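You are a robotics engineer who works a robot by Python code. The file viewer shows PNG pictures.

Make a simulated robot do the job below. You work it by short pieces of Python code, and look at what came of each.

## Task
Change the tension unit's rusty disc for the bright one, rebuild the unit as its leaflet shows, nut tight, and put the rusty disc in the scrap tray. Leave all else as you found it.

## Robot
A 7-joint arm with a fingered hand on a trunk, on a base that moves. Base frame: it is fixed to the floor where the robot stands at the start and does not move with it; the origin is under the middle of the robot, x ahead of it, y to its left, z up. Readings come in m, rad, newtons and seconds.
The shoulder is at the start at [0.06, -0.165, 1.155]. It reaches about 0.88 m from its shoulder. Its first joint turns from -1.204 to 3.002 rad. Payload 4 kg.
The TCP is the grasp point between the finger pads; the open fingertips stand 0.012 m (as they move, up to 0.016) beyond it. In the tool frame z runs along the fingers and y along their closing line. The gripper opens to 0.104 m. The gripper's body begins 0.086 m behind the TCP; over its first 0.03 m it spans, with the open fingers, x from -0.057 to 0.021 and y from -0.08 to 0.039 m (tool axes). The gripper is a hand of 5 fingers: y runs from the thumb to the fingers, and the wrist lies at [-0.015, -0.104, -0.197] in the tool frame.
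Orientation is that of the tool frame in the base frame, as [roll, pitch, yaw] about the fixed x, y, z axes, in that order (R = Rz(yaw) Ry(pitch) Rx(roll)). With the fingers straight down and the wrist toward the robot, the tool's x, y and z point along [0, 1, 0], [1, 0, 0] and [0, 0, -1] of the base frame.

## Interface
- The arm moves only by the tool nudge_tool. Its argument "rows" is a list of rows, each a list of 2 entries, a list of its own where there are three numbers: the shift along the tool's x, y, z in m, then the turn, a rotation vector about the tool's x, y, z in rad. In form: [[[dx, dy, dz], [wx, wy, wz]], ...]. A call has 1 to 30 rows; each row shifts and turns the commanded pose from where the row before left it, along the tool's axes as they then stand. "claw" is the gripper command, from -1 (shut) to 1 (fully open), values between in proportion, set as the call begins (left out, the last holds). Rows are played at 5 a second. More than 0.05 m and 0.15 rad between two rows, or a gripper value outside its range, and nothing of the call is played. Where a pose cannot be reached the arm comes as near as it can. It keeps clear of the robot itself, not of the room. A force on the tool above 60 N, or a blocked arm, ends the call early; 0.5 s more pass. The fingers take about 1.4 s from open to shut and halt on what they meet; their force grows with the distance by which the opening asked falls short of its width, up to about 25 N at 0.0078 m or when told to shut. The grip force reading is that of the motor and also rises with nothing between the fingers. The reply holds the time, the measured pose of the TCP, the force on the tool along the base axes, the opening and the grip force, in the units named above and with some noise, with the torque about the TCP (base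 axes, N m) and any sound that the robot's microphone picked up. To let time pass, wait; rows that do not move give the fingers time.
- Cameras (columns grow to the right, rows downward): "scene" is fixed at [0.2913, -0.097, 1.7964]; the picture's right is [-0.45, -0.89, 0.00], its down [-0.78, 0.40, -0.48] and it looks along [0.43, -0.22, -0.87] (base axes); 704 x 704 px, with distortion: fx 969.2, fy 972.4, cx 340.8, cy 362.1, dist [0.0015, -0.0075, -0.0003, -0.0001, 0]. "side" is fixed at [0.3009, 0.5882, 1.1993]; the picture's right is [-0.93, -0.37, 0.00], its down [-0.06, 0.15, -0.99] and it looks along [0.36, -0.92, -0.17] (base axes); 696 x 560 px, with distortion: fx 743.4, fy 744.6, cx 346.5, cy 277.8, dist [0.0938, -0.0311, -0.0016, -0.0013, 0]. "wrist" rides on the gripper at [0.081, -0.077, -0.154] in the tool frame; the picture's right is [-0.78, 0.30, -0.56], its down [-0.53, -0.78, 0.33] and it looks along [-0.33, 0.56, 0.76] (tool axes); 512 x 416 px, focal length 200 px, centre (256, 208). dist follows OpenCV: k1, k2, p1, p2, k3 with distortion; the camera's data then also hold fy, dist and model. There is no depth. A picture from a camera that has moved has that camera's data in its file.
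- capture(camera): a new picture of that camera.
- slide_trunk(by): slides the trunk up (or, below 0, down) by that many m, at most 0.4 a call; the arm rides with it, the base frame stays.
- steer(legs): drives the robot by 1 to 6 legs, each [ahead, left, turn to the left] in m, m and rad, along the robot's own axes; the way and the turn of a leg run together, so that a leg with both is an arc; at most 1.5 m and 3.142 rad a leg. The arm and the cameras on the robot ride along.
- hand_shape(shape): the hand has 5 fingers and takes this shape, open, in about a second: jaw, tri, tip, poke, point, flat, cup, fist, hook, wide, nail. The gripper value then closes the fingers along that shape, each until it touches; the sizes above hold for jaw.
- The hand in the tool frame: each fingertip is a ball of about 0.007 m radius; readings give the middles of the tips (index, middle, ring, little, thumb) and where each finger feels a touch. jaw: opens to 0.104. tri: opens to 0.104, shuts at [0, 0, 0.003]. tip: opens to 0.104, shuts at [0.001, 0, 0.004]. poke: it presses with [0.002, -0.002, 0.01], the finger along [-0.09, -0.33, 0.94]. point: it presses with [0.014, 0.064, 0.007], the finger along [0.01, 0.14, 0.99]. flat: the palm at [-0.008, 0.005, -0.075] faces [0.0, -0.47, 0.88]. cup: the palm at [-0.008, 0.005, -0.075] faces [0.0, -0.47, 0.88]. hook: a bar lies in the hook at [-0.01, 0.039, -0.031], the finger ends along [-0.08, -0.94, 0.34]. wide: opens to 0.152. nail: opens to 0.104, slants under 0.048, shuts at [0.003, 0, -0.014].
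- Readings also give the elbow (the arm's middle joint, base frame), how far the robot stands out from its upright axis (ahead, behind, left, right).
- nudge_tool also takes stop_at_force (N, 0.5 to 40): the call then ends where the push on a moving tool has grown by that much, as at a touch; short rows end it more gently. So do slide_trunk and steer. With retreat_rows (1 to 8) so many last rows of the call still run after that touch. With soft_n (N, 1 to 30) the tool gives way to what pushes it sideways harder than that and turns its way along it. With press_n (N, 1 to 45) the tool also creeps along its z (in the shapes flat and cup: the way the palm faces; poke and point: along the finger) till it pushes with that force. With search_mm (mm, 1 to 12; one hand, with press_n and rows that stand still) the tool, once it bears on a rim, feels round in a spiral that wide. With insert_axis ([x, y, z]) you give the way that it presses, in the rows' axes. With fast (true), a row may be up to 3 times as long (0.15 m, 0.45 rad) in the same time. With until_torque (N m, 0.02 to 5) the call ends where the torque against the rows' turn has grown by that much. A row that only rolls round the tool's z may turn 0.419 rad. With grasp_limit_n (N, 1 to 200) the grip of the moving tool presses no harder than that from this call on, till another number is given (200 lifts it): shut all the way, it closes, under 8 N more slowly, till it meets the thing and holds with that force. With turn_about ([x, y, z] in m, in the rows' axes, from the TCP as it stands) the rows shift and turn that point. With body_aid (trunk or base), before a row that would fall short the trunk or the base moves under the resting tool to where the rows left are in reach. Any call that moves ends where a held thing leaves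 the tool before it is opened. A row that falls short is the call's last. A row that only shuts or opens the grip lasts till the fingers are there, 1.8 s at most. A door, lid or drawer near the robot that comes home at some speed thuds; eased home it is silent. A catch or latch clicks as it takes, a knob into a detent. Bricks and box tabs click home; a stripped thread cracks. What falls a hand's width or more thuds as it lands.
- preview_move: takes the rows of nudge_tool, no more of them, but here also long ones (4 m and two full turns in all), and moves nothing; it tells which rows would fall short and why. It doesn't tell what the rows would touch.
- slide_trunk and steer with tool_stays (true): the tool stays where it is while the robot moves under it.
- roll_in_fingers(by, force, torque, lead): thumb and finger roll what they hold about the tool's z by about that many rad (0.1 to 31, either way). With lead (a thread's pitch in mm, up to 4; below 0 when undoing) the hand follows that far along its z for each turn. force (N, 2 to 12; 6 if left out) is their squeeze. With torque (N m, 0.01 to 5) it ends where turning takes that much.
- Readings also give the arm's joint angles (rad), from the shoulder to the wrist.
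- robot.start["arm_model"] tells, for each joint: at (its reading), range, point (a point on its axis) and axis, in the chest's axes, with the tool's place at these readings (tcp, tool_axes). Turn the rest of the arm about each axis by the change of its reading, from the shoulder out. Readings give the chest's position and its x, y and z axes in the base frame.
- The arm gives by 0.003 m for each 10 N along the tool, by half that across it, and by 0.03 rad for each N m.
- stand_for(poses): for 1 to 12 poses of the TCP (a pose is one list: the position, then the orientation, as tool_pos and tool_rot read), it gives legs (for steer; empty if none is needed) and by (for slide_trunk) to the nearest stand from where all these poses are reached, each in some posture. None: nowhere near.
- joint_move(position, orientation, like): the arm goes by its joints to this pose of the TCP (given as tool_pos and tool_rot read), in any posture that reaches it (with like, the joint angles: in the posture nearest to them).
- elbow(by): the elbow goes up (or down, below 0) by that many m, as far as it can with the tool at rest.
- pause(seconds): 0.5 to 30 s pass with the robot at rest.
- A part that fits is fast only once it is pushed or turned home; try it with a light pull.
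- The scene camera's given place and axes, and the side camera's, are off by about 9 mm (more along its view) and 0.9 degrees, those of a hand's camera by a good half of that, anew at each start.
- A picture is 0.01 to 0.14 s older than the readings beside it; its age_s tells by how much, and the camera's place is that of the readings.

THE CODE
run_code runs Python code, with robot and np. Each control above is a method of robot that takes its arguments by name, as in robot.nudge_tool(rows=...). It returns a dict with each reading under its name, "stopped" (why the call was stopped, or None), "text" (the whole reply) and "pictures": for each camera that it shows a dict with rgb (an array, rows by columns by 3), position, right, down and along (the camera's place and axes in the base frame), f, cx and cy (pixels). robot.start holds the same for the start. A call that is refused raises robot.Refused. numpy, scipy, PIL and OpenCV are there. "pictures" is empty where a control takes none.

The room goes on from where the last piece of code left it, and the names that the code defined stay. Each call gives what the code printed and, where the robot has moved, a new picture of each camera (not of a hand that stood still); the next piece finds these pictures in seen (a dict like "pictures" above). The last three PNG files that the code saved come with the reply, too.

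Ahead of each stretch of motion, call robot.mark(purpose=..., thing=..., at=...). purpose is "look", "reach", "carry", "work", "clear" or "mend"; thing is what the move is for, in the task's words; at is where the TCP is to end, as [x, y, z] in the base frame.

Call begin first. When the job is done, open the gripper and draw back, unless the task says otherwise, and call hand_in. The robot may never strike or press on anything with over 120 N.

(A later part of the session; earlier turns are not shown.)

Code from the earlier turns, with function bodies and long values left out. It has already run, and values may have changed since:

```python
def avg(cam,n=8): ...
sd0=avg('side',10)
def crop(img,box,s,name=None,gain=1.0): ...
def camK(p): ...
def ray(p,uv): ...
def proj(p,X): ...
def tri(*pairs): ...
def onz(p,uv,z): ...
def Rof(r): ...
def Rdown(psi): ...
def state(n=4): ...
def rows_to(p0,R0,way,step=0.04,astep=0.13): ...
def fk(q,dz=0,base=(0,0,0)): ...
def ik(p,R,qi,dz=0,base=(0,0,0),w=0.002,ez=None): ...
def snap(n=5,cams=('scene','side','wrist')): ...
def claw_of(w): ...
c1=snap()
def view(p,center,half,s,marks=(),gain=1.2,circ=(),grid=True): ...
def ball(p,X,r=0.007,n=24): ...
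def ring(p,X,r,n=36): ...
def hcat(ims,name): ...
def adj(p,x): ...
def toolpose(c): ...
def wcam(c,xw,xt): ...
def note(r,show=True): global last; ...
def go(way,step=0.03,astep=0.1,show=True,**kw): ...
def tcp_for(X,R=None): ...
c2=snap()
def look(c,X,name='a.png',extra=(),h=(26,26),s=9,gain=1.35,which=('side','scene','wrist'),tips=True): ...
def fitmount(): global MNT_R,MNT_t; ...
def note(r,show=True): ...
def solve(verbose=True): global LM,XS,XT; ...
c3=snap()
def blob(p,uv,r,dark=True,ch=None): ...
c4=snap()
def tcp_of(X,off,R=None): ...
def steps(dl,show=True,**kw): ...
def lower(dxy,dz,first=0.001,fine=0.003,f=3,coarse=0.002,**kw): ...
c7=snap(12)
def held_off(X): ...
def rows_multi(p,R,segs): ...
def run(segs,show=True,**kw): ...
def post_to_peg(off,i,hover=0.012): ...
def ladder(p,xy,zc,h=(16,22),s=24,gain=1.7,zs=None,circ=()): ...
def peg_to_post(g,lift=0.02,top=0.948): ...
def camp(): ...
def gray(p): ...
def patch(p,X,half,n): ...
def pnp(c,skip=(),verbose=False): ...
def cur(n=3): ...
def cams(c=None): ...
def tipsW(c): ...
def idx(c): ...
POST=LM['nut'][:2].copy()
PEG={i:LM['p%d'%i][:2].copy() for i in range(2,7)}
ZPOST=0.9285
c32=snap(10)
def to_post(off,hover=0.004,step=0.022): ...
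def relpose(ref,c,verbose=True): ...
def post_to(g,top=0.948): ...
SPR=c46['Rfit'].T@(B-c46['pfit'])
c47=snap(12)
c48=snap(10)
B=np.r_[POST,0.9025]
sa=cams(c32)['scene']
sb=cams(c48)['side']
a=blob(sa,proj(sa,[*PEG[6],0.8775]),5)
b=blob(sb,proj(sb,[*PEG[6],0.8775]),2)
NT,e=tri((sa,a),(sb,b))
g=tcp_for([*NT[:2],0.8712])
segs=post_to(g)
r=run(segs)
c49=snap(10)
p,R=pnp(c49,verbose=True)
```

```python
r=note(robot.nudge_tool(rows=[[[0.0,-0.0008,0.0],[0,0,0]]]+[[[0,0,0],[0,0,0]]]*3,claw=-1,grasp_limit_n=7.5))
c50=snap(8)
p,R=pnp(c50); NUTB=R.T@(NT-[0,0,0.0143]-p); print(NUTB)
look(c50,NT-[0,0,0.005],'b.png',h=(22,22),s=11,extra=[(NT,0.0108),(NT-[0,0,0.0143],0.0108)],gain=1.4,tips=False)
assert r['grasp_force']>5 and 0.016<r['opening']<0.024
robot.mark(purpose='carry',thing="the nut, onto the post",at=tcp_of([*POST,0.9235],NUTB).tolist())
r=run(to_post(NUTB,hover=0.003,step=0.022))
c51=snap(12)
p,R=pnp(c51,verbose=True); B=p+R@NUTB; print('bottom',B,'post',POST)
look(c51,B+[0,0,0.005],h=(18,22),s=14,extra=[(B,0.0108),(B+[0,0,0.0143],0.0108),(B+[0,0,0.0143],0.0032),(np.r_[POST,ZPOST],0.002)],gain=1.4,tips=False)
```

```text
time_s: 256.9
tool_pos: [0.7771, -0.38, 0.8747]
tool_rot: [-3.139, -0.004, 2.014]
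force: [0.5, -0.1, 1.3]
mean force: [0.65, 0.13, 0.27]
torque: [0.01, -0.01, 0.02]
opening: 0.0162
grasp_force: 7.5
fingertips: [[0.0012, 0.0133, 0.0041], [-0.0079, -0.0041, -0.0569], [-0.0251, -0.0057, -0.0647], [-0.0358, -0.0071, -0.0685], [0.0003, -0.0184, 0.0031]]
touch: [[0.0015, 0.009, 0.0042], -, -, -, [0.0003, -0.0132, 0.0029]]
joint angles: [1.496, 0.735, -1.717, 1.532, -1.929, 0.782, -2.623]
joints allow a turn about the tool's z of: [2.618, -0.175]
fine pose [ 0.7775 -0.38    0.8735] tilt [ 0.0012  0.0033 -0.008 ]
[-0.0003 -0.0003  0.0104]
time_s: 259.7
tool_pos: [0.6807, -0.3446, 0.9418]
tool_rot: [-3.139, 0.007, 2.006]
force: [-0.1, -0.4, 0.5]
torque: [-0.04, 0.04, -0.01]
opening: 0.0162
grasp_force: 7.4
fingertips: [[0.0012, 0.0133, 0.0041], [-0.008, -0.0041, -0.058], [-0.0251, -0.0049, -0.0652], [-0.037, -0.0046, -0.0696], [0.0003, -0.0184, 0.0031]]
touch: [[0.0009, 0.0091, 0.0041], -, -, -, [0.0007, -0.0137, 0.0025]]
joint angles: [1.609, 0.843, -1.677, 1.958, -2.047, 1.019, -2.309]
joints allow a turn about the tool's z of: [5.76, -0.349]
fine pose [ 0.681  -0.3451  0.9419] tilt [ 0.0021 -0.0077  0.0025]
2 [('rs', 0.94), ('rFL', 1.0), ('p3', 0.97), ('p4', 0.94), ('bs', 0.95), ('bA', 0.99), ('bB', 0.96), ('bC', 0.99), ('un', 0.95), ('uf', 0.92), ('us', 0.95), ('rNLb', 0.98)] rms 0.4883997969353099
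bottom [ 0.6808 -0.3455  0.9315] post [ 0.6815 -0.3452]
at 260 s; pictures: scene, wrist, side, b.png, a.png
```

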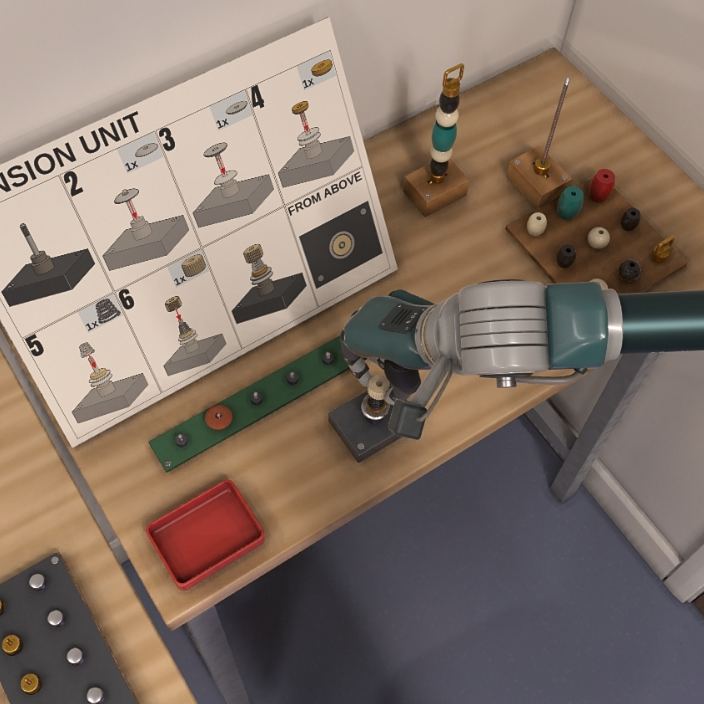

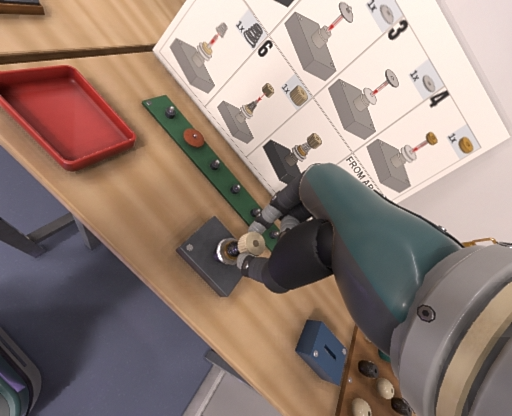

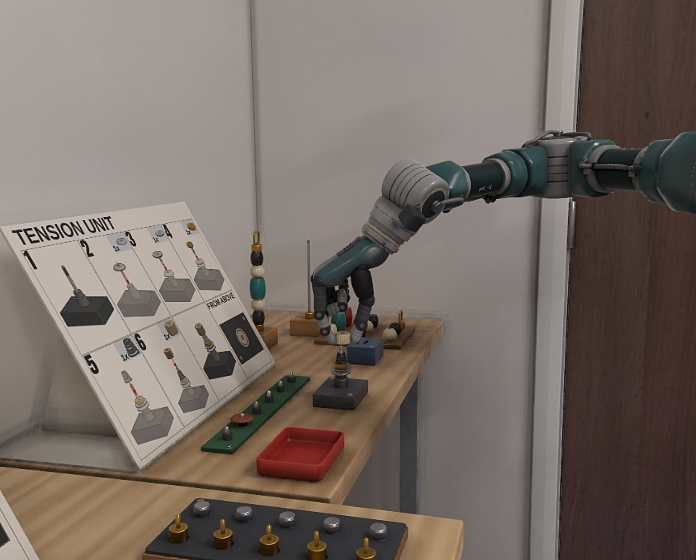

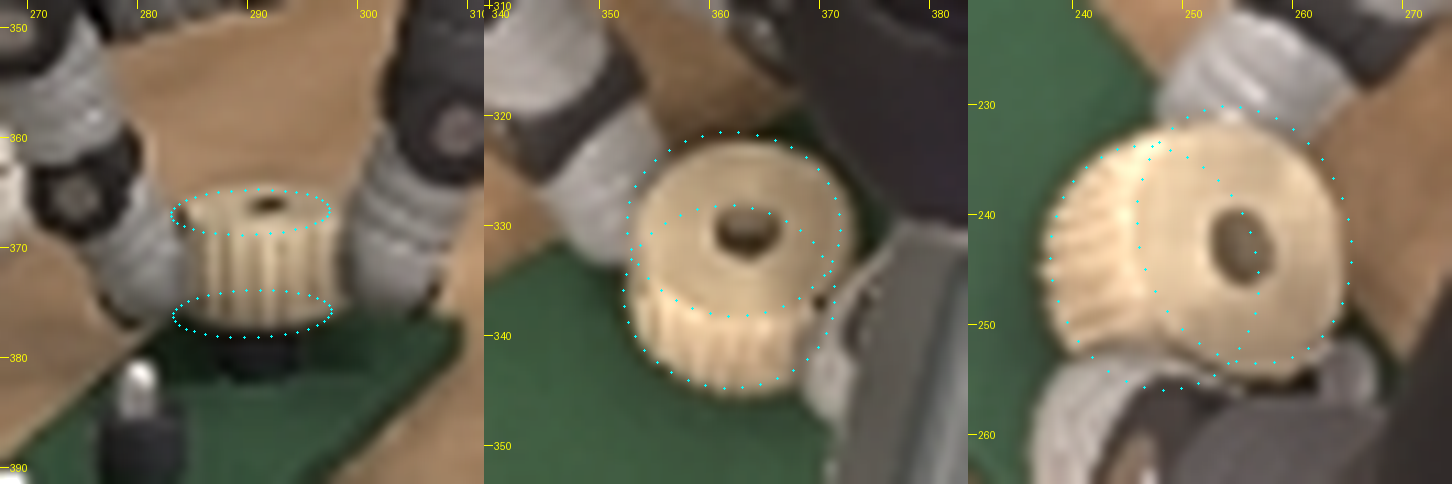

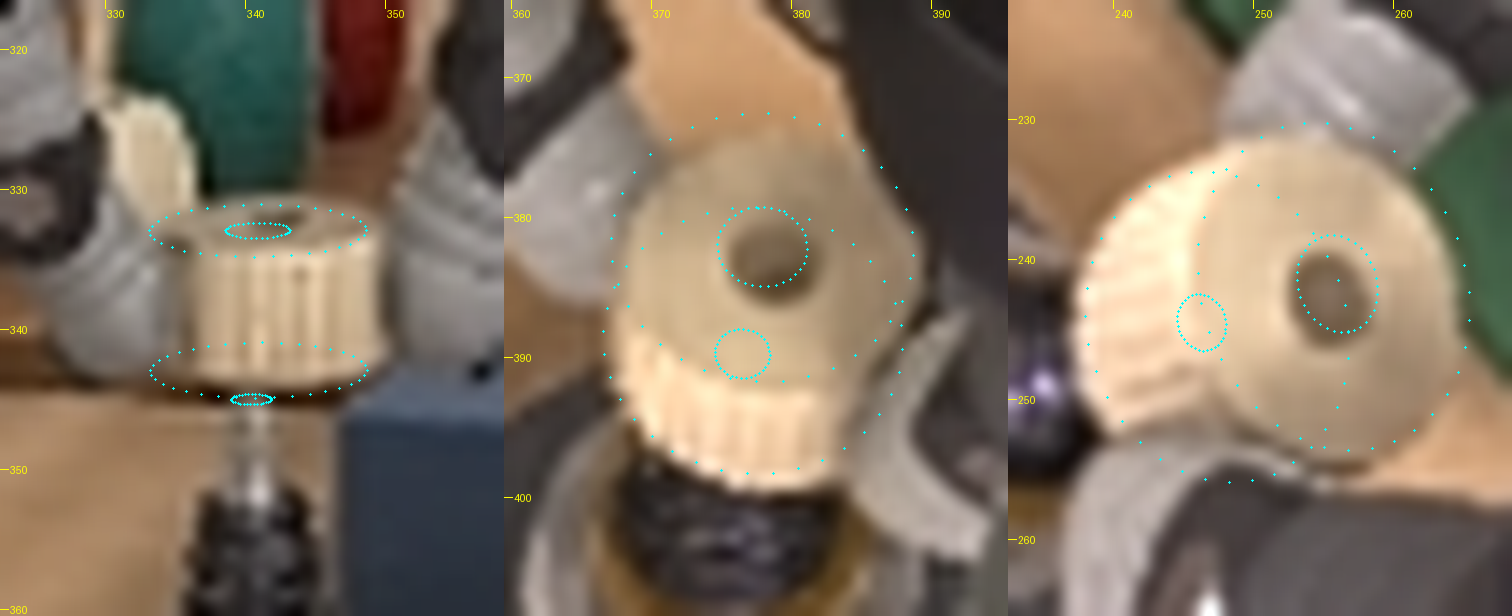

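```python
Cc=cams(c51)
a=blob(Cc['scene'],(378.7,383.3),5); b=blob(Cc['wrist'],(255.6,243.0),5)
H,e=tri((Cc['side'],(342.1,332.4)),(Cc['scene'],a),(Cc['wrist'],b)); print(a,b,H,e)
NUTB=R.T@(H-[0,0,0.0143]-p); print(NUTB)
d=POST-H[:2]; print(d)
r=steps([[d[0],d[1],-0.0005],[0,0,-0.001]])
c52=snap(12)
p,R=pnp(c52,verbose=True); B=p+R@NUTB; print('bottom',B,'post',POST)
Cc=cams(c52)
a=blob(Cc['scene'],proj(Cc['scene'],B+[0,0,0.0143]),5); b=blob(Cc['wrist'],b,5); s_=blob(Cc['side'],proj(Cc['side'],B+[0,0,0.0143]),2)
print(tri((Cc['side'],s_),(Cc['scene'],a),(Cc['wrist'],b)))
look(c52,B+[0,0,0.005],h=(18,22),s=14,extra=[(B,0.0108),(B+[0,0,0.0143],0.0108),(B+[0,0,0.0143],0.0032),(np.r_[POST,ZPOST],0.002)],gain=1.4,tips=False)
```

```text
[379.2489 383.1813] [255.6477 243.2185] [ 0.679  -0.3459  0.9466] [0.00020892184357288856, 0.00013877263535710157, 9.174037610628098e-05]
[ 0.0001 -0.0021  0.0096]
[0.0025 0.0007]
time_s: 260.3
tool_pos: [0.6834, -0.344, 0.9426]
tool_rot: [-3.139, 0.007, 2.006]
force: [-0.3, -0.3, -1.1]
torque: [0.01, 0.01, -0.01]
opening: 0.0162
grasp_force: 7.5
fingertips: [[0.0012, 0.0133, 0.0041], [-0.008, -0.0041, -0.058], [-0.0251, -0.0049, -0.0652], [-0.037, -0.0046, -0.0696], [0.0003, -0.0184, 0.0031]]
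touch: [[0.001, 0.0089, 0.004], -, -, -, [-0.0001, -0.0131, 0.0031]]
joint angles: [1.607, 0.836, -1.677, 1.95, -2.046, 1.016, -2.313]
joints allow a turn about the tool's z of: [5.76, -0.349]
fine pose [ 0.6836 -0.3436  0.9418] tilt [ 0.0043 -0.0067  0.0029]
2 [('rs', 0.96), ('rFL', 0.99), ('p3', 0.96), ('p4', 0.95), ('bs', 0.94), ('bA', 0.99), ('bB', 0.94), ('bC', 0.98), ('un', 0.97), ('uf', 0.94), ('us', 0.98), ('rNLb', 0.98)] rms 0.13473556378287505
bottom [ 0.6817 -0.3445  0.9322] post [ 0.6815 -0.3452]
(array([ 0.6816, -0.3448,  0.9465]), [0.0001168489756639695, 0.00029499654445336917, 0.00020371656614492505])
at 260 s; pictures: scene, wrist, side, a.png
```

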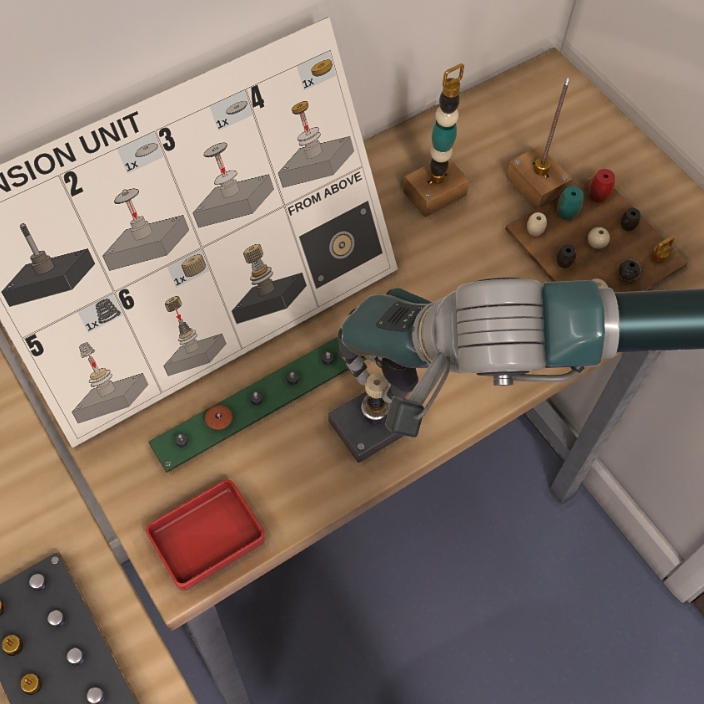

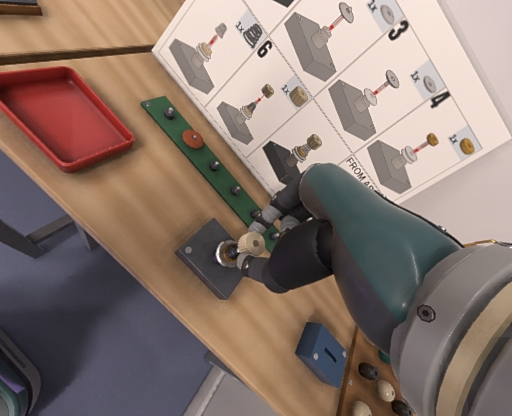

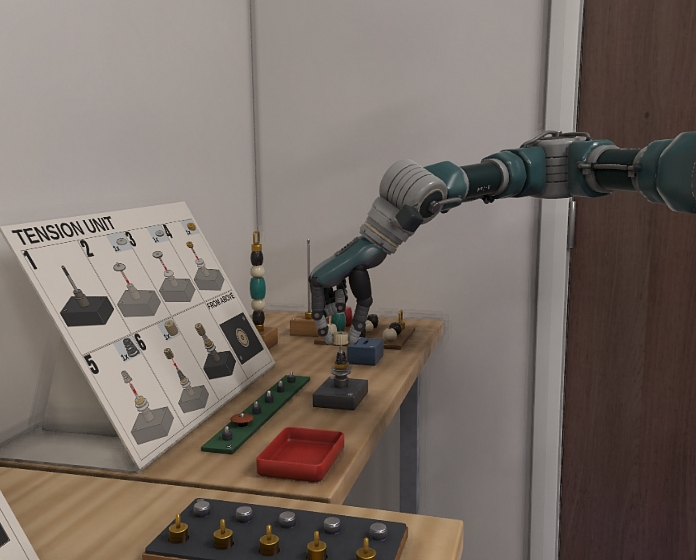

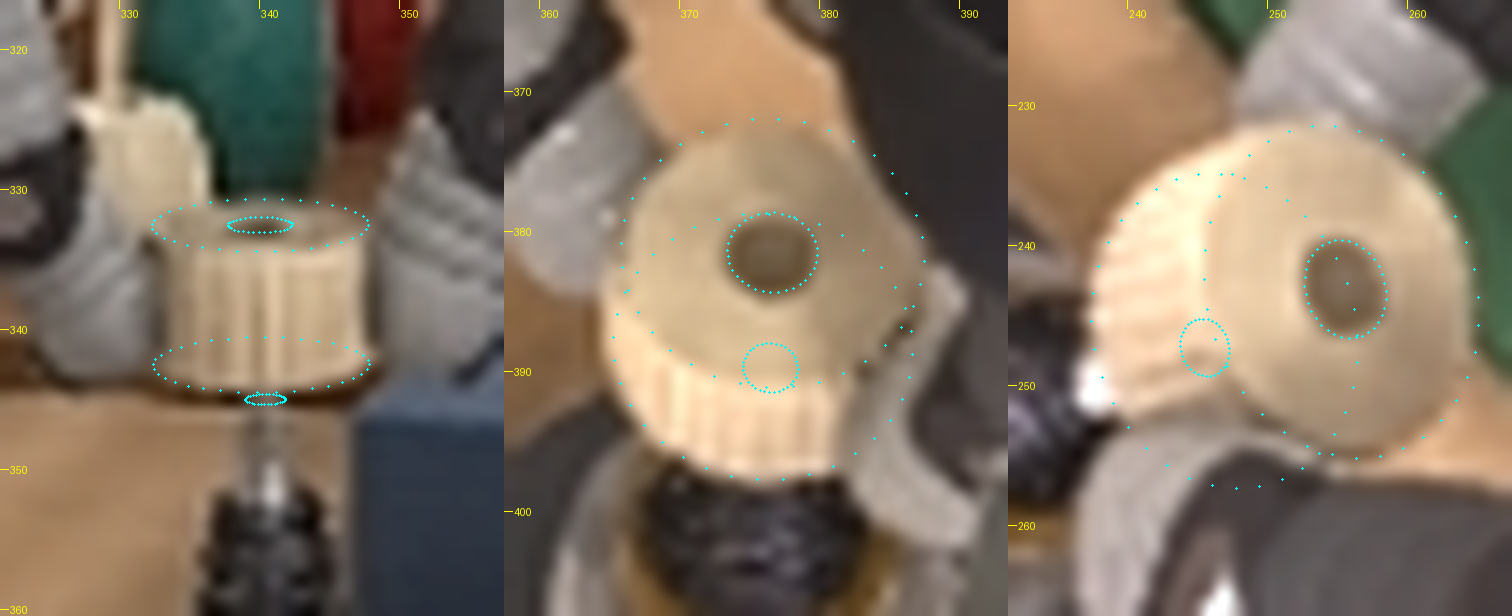

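```python
r=steps([[0,-0.0004,-0.001],[0,0,-0.0015]]+[[0,0,-0.001]]*8+[[0,0,0]]*2,stop_at_force=2.5)
c53=snap(12)
p,R=pnp(c53); B=p+R@NUTB; print('bottom',B,'post',POST)
def nuttop(c,guess):
    Cc=cams(c)
    a=blob(Cc['scene'],proj(Cc['scene'],guess),5); b=blob(Cc['wrist'],proj(Cc['wrist'],guess),5); s_=blob(Cc['side'],proj(Cc['side'],guess),2)
    return tri((Cc['side'],s_),(Cc['scene'],a),(Cc['wrist'],b))
print(nuttop(c53,B+[0,0,0.0143]))
look(c53,B+[0,0,0.002],h=(18,22),s=14,extra=[(B,0.0108),(B+[0,0,0.0143],0.0108)],gain=1.4,tips=False)
```

```text
time_s: 262.7
tool_pos: [0.6835, -0.3448, 0.9333]
tool_rot: [-3.141, 0.007, 2.006]
force: [1.0, -0.4, -0.7]
torque: [0.02, -0.02, 0.0]
opening: 0.0161
grasp_force: 7.2
fingertips: [[0.0012, 0.0133, 0.0041], [-0.008, -0.0041, -0.058], [-0.0247, -0.0044, -0.0651], [-0.037, -0.0046, -0.0696], [0.0008, -0.0177, 0.0033]]
touch: [[0.001, 0.0085, 0.0043], -, -, -, [0.0012, -0.013, 0.0034]]
joint angles: [1.59, 0.838, -1.684, 1.95, -2.068, 1.004, -2.306]
joints allow a turn about the tool's z of: [5.76, -0.349]
stopped in row 9: the force on the tool changed by as much as was asked; the commanded pose now lies on the row's line, as far along as the tool got
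STOPPED: stopped in row 9: the force on the tool changed by as much as was asked; the commanded pose now lies on the row's line, as far along as the tool got
fine pose [ 0.6835 -0.345   0.9326] tilt [ 0.0018 -0.0077  0.0026]
bottom [ 0.6815 -0.3459  0.923 ] post [ 0.6815 -0.3452]
(array([ 0.6796, -0.3447,  0.941 ]), [0.0004048331082999564, 0.00020634439690037093, 0.0005473070144848641])
at 263 s; pictures: scene, wrist, side, a.png
```

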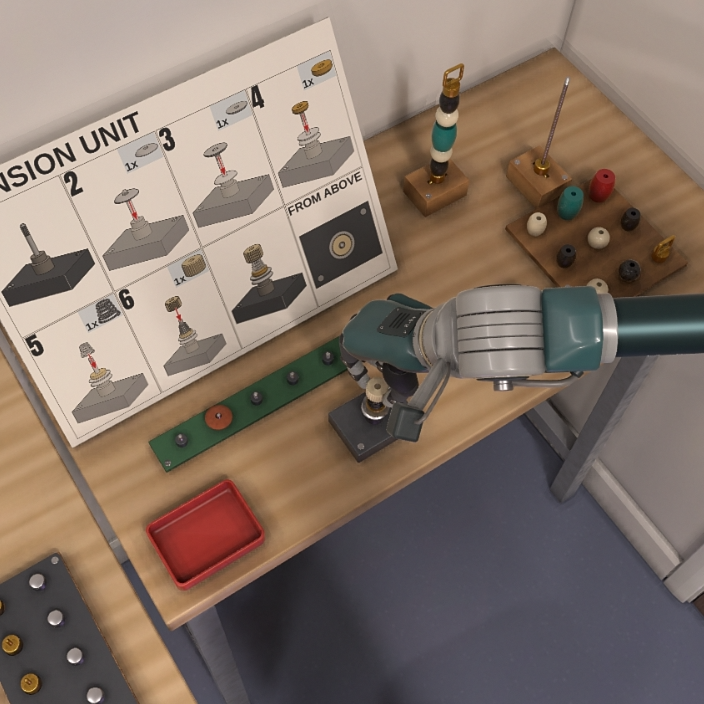

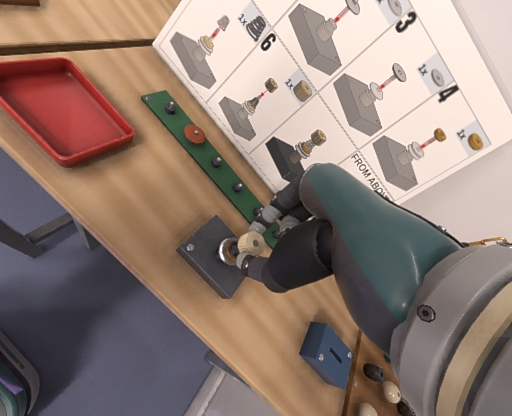

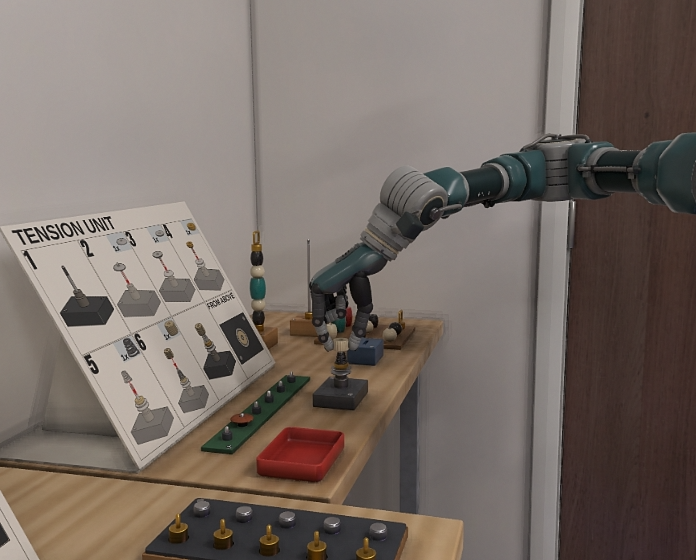

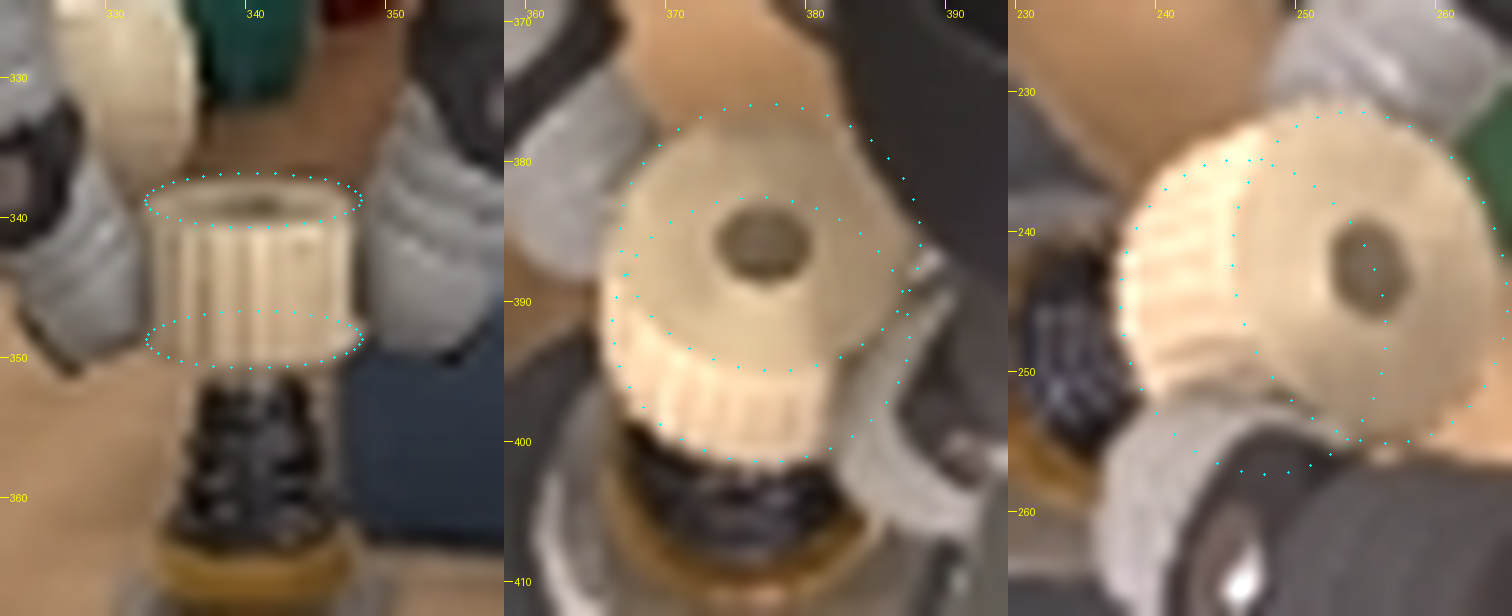

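```python
robot.mark(purpose='work',thing="the nut",at=(p-[0,0,0.0037]).tolist())
r=note(robot.roll_in_fingers(by=6.3,lead=1.0))
c54=snap(12)
p,R=pnp(c54); print('post in tool',R.T@(np.r_[POST,0.929]-p))
def nutz(c):
    Cc=cams(c); a=blob(Cc['scene'],(376.9,386.8),5)
    o,v=ray(Cc['scene'],a); t=((POST-o[:2])@v[:2])/(v[:2]@v[:2])
    col=c['side']['rgb'][:,338:344].astype(float).mean((1,2))[347:357]
    hi,lo=col[:3].mean(),col.min(); e=347-0.5+np.clip((col[:np.argmin(col)]-lo)/(hi-lo),0,1).sum()
    return a,(o+t*v),e
for c in (c1,c2,c3,c4,c53,c54): print(nutz(c))
look(c54,np.r_[POST,0.925],h=(18,22),s=14,extra=[([*POST,0.9331],0.0108)],gain=1.4,tips=False)
```

```text
time_s: 281.2
tool_pos: [0.6832, -0.3434, 0.9316]
tool_rot: [-3.139, 0.007, 2.006]
force: [-0.5, 0.8, 0.0]
torque: [-0.02, 0.04, 0.01]
opening: 0.0238
grasp_force: 0.1
fingertips: [[0.0089, 0.0165, 0.0033], [-0.0079, -0.002, -0.0505], [-0.0257, -0.0056, -0.0584], [-0.0361, -0.0064, -0.0651], [-0.0076, -0.0204, 0.0033]]
joint angles: [1.588, 0.836, -1.684, 1.948, -2.068, 1.004, -2.306]
fingers rolled: 6.318
strokes: 9
fine pose [ 0.6834 -0.3442  0.9324] tilt [ 0.0032 -0.0075  0.0023]
post in tool [-0.0001 -0.0021  0.0035]
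(array([376.847 , 387.8704]), array([ 0.6815, -0.3453,  0.9327]), np.float64(353.4012412304371))
(array([376.9664, 387.9444]), array([ 0.6814, -0.3454,  0.9325]), np.float64(353.4496468031154))
(array([376.97  , 387.5869]), array([ 0.6814, -0.3454,  0.9333]), np.float64(352.8387178192832))
(array([377.3707, 386.1029]), array([ 0.6813, -0.3456,  0.9366]), np.float64(351.55587591966594))
(array([377.3536, 385.715 ]), array([ 0.6813, -0.3455,  0.9374]), np.float64(351.3655352480418))
(array([377.0461, 386.8021]), array([ 0.6814, -0.3454,  0.935 ]), np.float64(351.76909686668034))
at 281 s; pictures: scene, wrist, side, a.png
```

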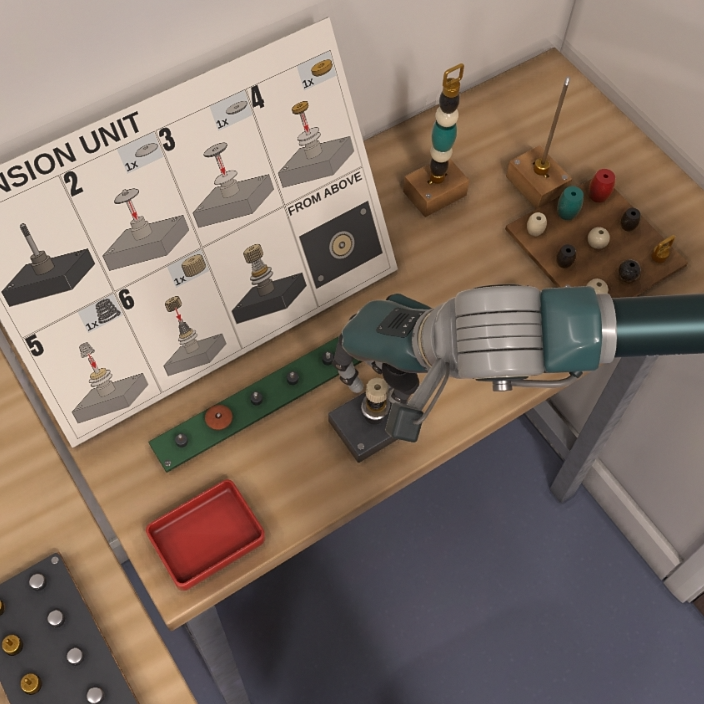

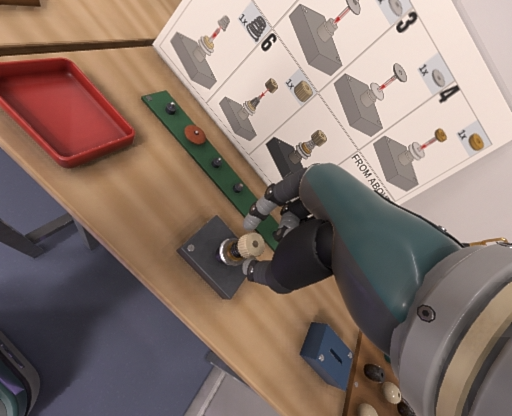

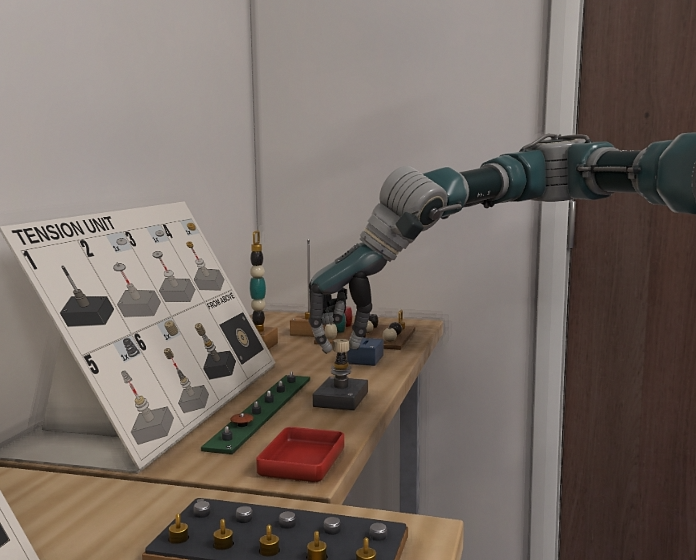

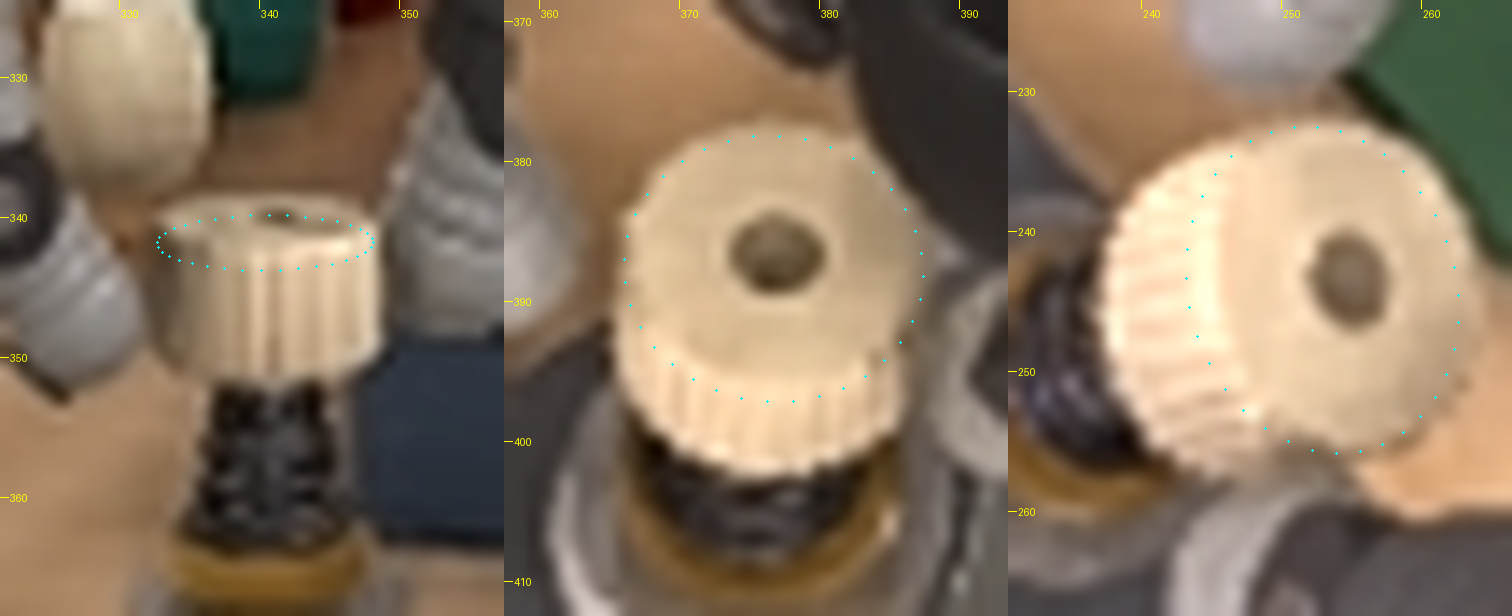

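```python
r=note(robot.nudge_tool(rows=[[[-0.0004,-0.0014,0.0005],[0,0,0]]]),False)
r=note(robot.roll_in_fingers(by=25,lead=1.0))
c55=snap(12)
p,R=pnp(c55); print('post in tool',R.T@(np.r_[POST,0.926]-p))
for c in (c1,c2,c55): print(nutz(c))
look(c55,np.r_[POST,0.92],h=(18,26),s=14,extra=[([*POST,0.9331],0.0108)],gain=1.4,tips=False)
```

```text
time_s: 368.6
tool_pos: [0.6967, -0.3603, 0.9296]
tool_rot: [-3.135, -0.024, 1.546]
force: [8.1, -3.2, -2.7]
mean force: [2.41, -4.32, 0.38]
torque: [-0.06, -0.02, -0.02]
opening: 0.0001
grasp_force: 25.2
fingertips: [[0.0032, -0.0049, 0.0011], [-0.0094, -0.0025, -0.0507], [-0.0258, -0.0064, -0.059], [-0.0354, -0.0087, -0.0649], [-0.0059, 0.0051, -0.003]]
touch: [[0.0043, -0.0053, -0.0024], -, -, -, -]
joint angles: [1.703, 0.766, -1.833, 1.953, -2.187, 1.176, -1.744]
fingers rolled: 16.965
strokes: 23
stopped: the grip shut on nothing
STOPPED: the grip shut on nothing
fine pose [ 0.6966 -0.3607  0.9289] tilt [0.0013 0.0256 0.4598]
post in tool [ 0.015  -0.0154  0.0034]
(array([376.847 , 387.8704]), array([ 0.6815, -0.3453,  0.9327]), np.float64(353.4012412304371))
(array([376.9664, 387.9444]), array([ 0.6814, -0.3454,  0.9325]), np.float64(353.4496468031154))
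(array([377.2756, 388.334 ]), array([ 0.6812, -0.3457,  0.9318]), np.float64(353.588326446281))
at 369 s; pictures: scene, wrist, side, a.png
```

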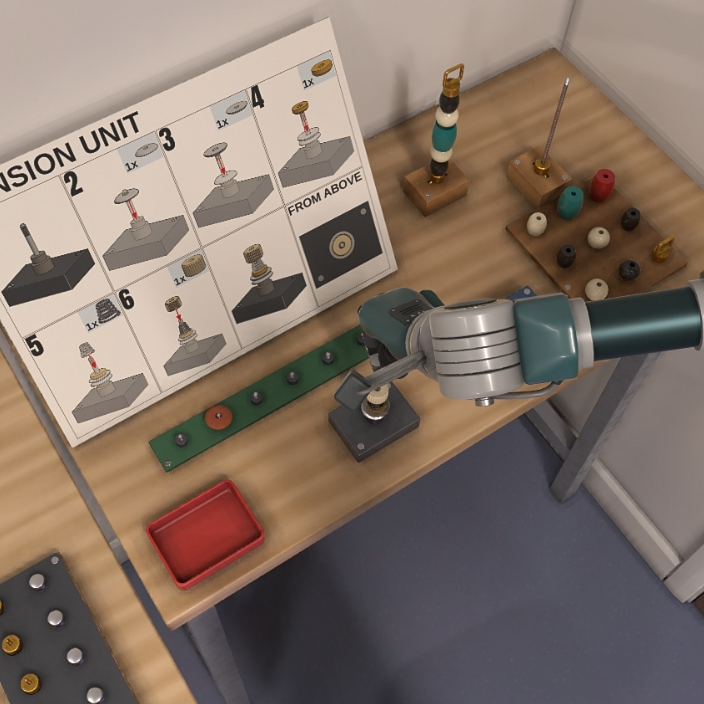

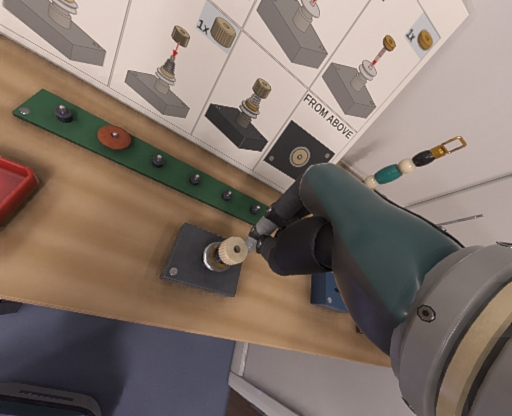

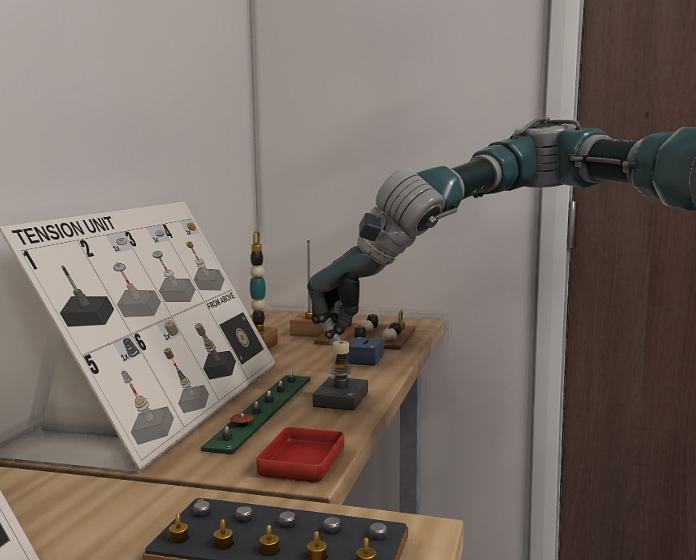

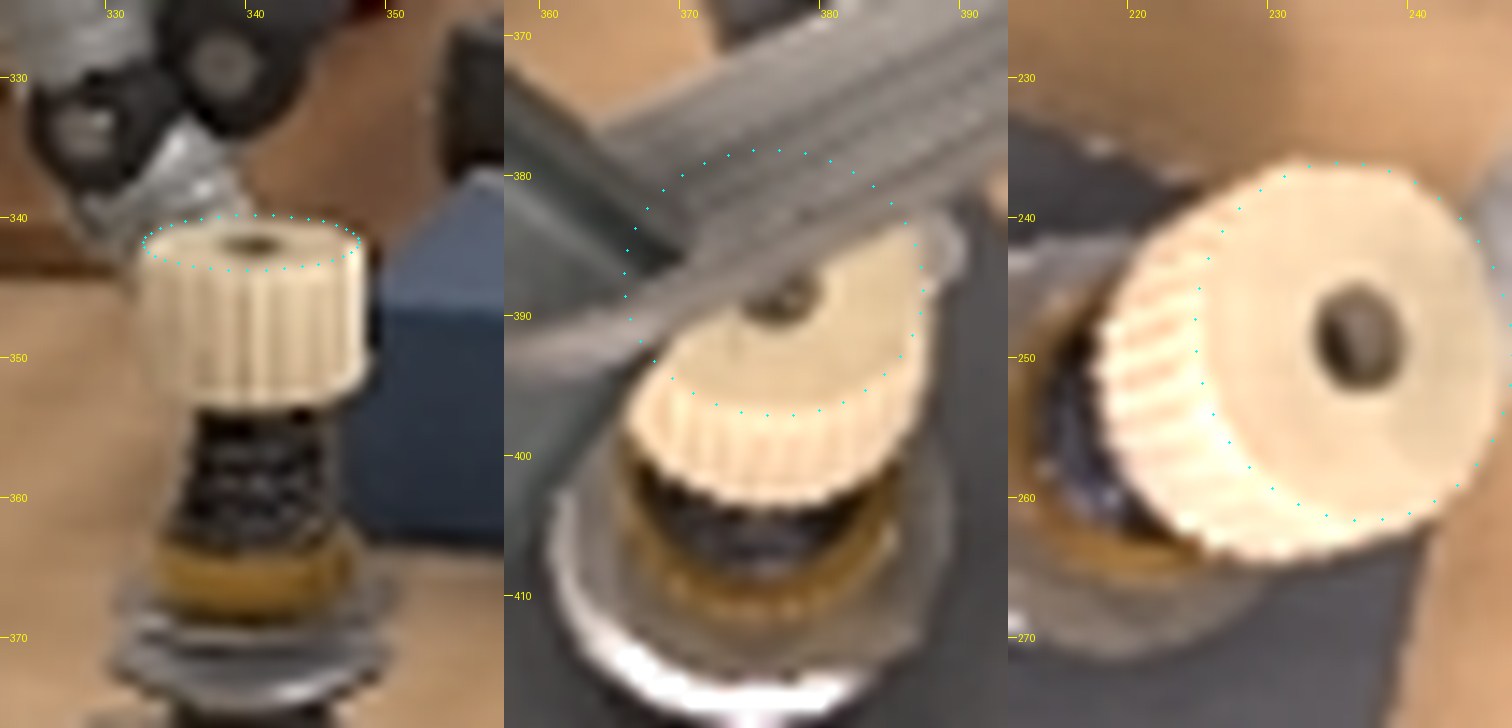

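```python
print(last['text'])
p,R=cur()
away=(p[:2]-POST)/np.linalg.norm(p[:2]-POST)
tgt=np.r_[p[:2]+away*0.005,0.952]
robot.mark(purpose='mend',thing='the nut',at=tgt.tolist())
r=steps([[*(away*0.003),0.0005],[*(away*0.002),0.003],[0,0,0.009],[0,0,0.0105]])
c56=snap(20)
for c in (c1,c2,c56): print(nutz(c))
ims=[view(p_,(341,362),(16,28),18,gain=1.5) for p_ in (sd0,c56['side'])]
hcat(ims,'a.png')
```

```text
time_s: 368.6
tool_pos: [0.6967, -0.3603, 0.9296]
tool_rot: [-3.135, -0.024, 1.546]
force: [8.1, -3.2, -2.7]
mean force: [2.41, -4.32, 0.38]
torque: [-0.06, -0.02, -0.02]
opening: 0.0001
grasp_force: 25.2
shape: tip
fingertips: [[0.0032, -0.0049, 0.0011], [-0.0094, -0.0025, -0.0507], [-0.0258, -0.0064, -0.059], [-0.0354, -0.0087, -0.0649], [-0.0059, 0.0051, -0.003]]
touch: [[0.0043, -0.0053, -0.0024], -, -, -, -]
joint angles: [1.703, 0.766, -1.833, 1.953, -2.187, 1.176, -1.744]
elbow: [0.447, -0.6557, 1.1912]
trunk travel left (down, up): [-0.656, 0.254]
robot x, y, heading: [0.1268, -0.2718, 0.0]
stands out: [0.609, 0.24, 0.24, 0.461]
chest position: [0.1362, -0.2747, 1.1606]
chest axes: [[1.0, 0.0021, -0.0051], [-0.0021, 1.0, 0.0032], [0.0051, -0.0032, 1.0]]
fingers rolled: 16.965
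strokes: 23
stopped: the grip shut on nothing
time_s: 369.9
tool_pos: [0.6946, -0.3632, 0.9538]
tool_rot: [-3.134, -0.028, 1.553]
force: [0.4, 0.5, -0.6]
torque: [0.01, -0.02, -0.02]
opening: 0.0001
grasp_force: 8.0
fingertips: [[0.0029, -0.006, 0.0012], [-0.0084, -0.0029, -0.0536], [-0.025, -0.006, -0.0613], [-0.0373, -0.0068, -0.0675], [-0.006, 0.0024, -0.0017]]
joint angles: [1.742, 0.778, -1.808, 1.953, -2.124, 1.194, -1.787]
joints allow a turn about the tool's z of: [5.411, -0.698]
fine pose [ 0.6952 -0.3632  0.9536] tilt [0.0018 0.0294 0.4554]
(array([376.847 , 387.8704]), array([ 0.6815, -0.3453,  0.9327]), np.float64(353.4012412304371))
(array([376.9664, 387.9444]), array([ 0.6814, -0.3454,  0.9325]), np.float64(353.4496468031154))
(array([376.8655, 388.0154]), array([ 0.6814, -0.3453,  0.9324]), np.float64(353.4211227571505))
at 370 s; pictures: scene, wrist, side, a.png
```

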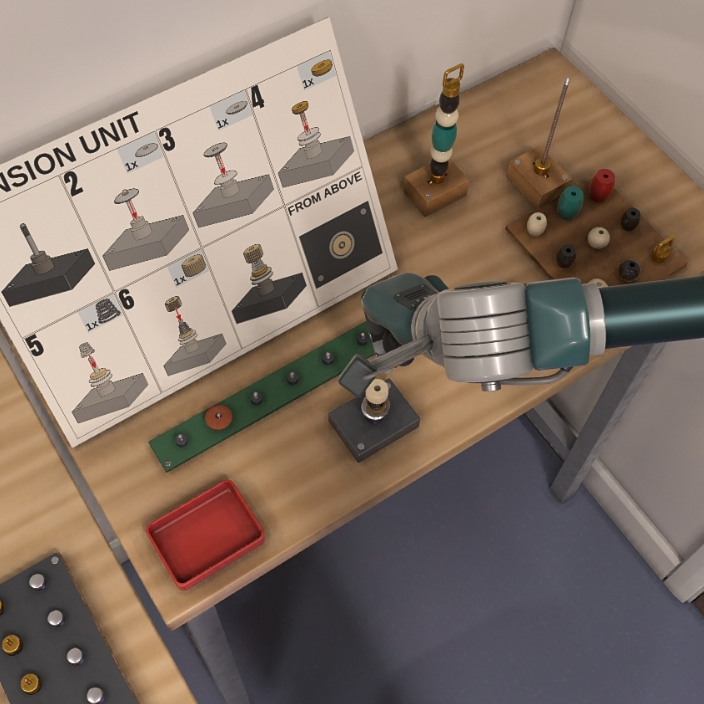

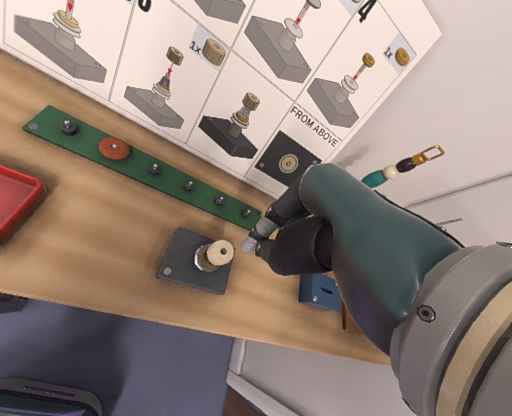

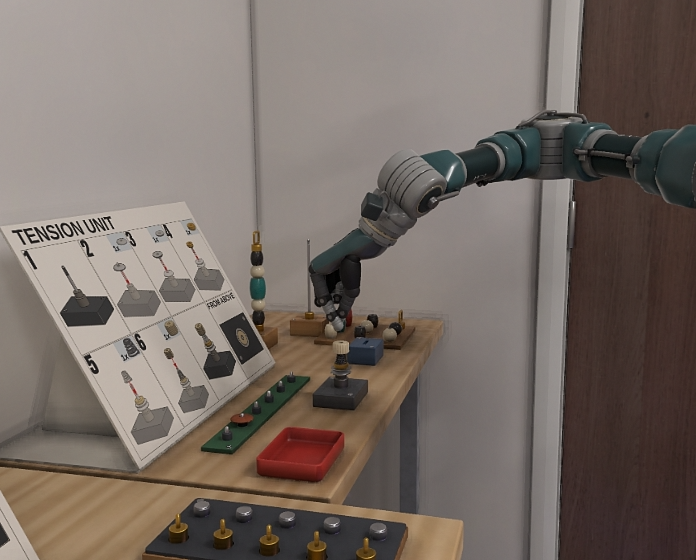

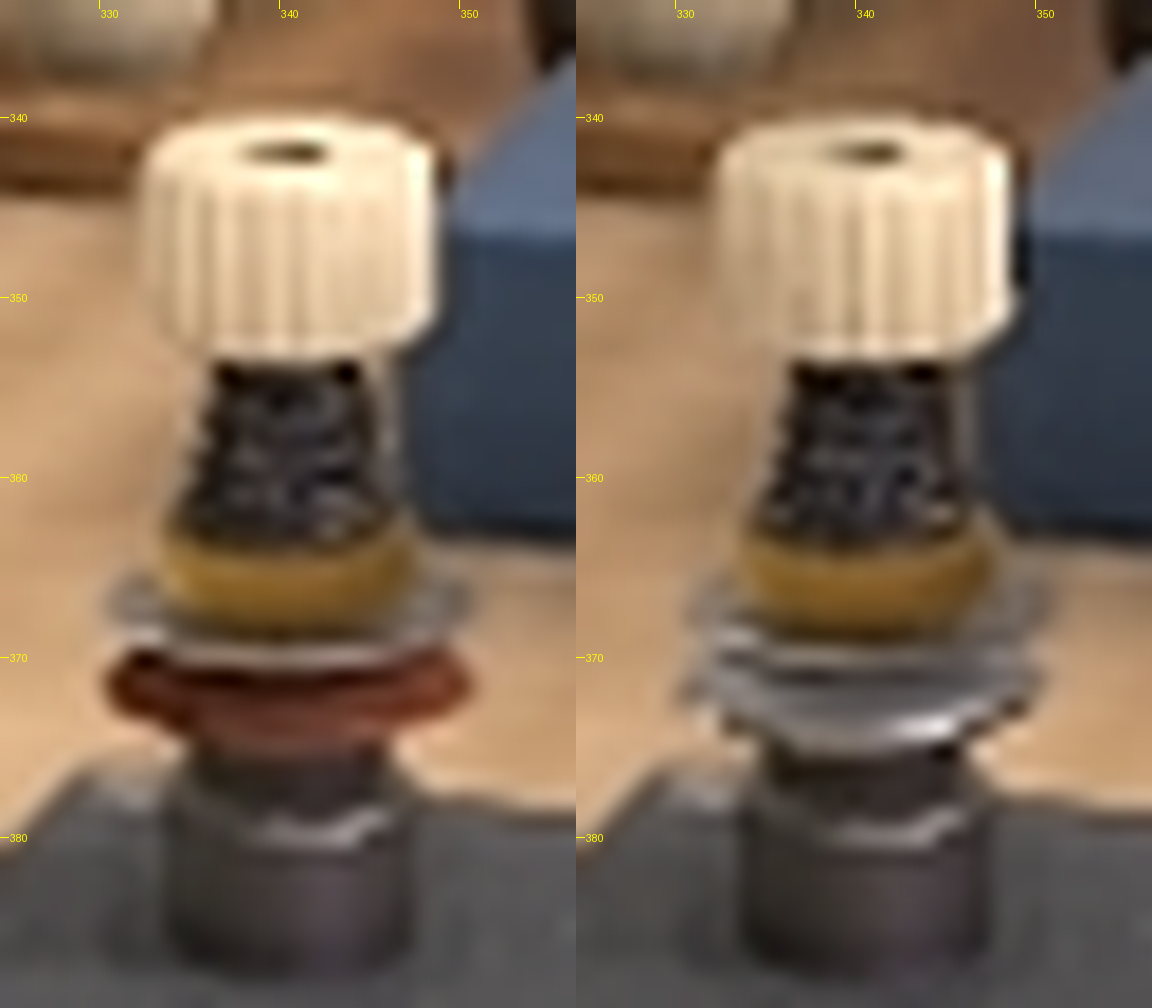

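```python
RW=Rdown(18)
GOFF=np.array([0.0004,-0.0004,0.0035])
g=tcp_for([*POST,0.926]); print(g)
robot.mark(purpose='mend',thing='the nut',at=g.tolist())
p,R=cur()
rows=[[[0,0,0],[0,0,0]]]+rows_to(p,R,[(g+[0,0,0.021],RW)],0.006,0.08)+rows_to(g+[0,0,0.021],RW,[(g+[0,0,0.004],RW)],0.006)+rows_to(g+[0,0,0.004],RW,[(g,RW)],0.002)
r=note(robot.nudge_tool(rows=rows,claw=claw_of(0.038),stop_at_force=5))
c57=snap(10)
p,R=pnp(c57,verbose=True); print('nut in tool',R.T@(np.r_[POST,0.926]-p))
look(c57,np.r_[POST,0.926],h=(28,24),s=9,extra=[([*POST,0.9331],0.0108)],gain=1.4)
```

```text
[ 0.682  -0.3455  0.9295]
time_s: 373.5
tool_pos: [0.6828, -0.3444, 0.9297]
tool_rot: [3.14, -0.003, 1.888]
force: [-0.4, -0.3, -0.7]
torque: [-0.01, -0.04, 0.02]
opening: 0.0383
grasp_force: 0.0
fingertips: [[0.0006, 0.0264, 0.0038], [-0.0099, -0.0031, -0.0474], [-0.025, -0.0071, -0.0547], [-0.037, -0.0078, -0.0617], [0.0004, -0.0269, 0.0027]]
joint angles: [1.695, 0.808, -1.824, 1.969, -2.119, 0.995, -2.093]
joints allow a turn about the tool's z of: [5.585, -0.524]
fine pose [ 0.6829 -0.3448  0.9298] tilt [-0.0016  0.0008 -0.0028]
2 [('rs', 0.91), ('rFL', 1.0), ('p3', 0.96), ('p4', 0.95), ('bs', 0.95), ('bA', 0.99), ('bB', 0.94), ('bC', 0.98), ('un', 0.96), ('uf', 0.94), ('us', 0.98), ('rNLb', 0.97)] rms 0.2648152573827887
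nut in tool [ 0.     -0.0015  0.0038]
at 374 s; pictures: scene, wrist, side, a.png
```

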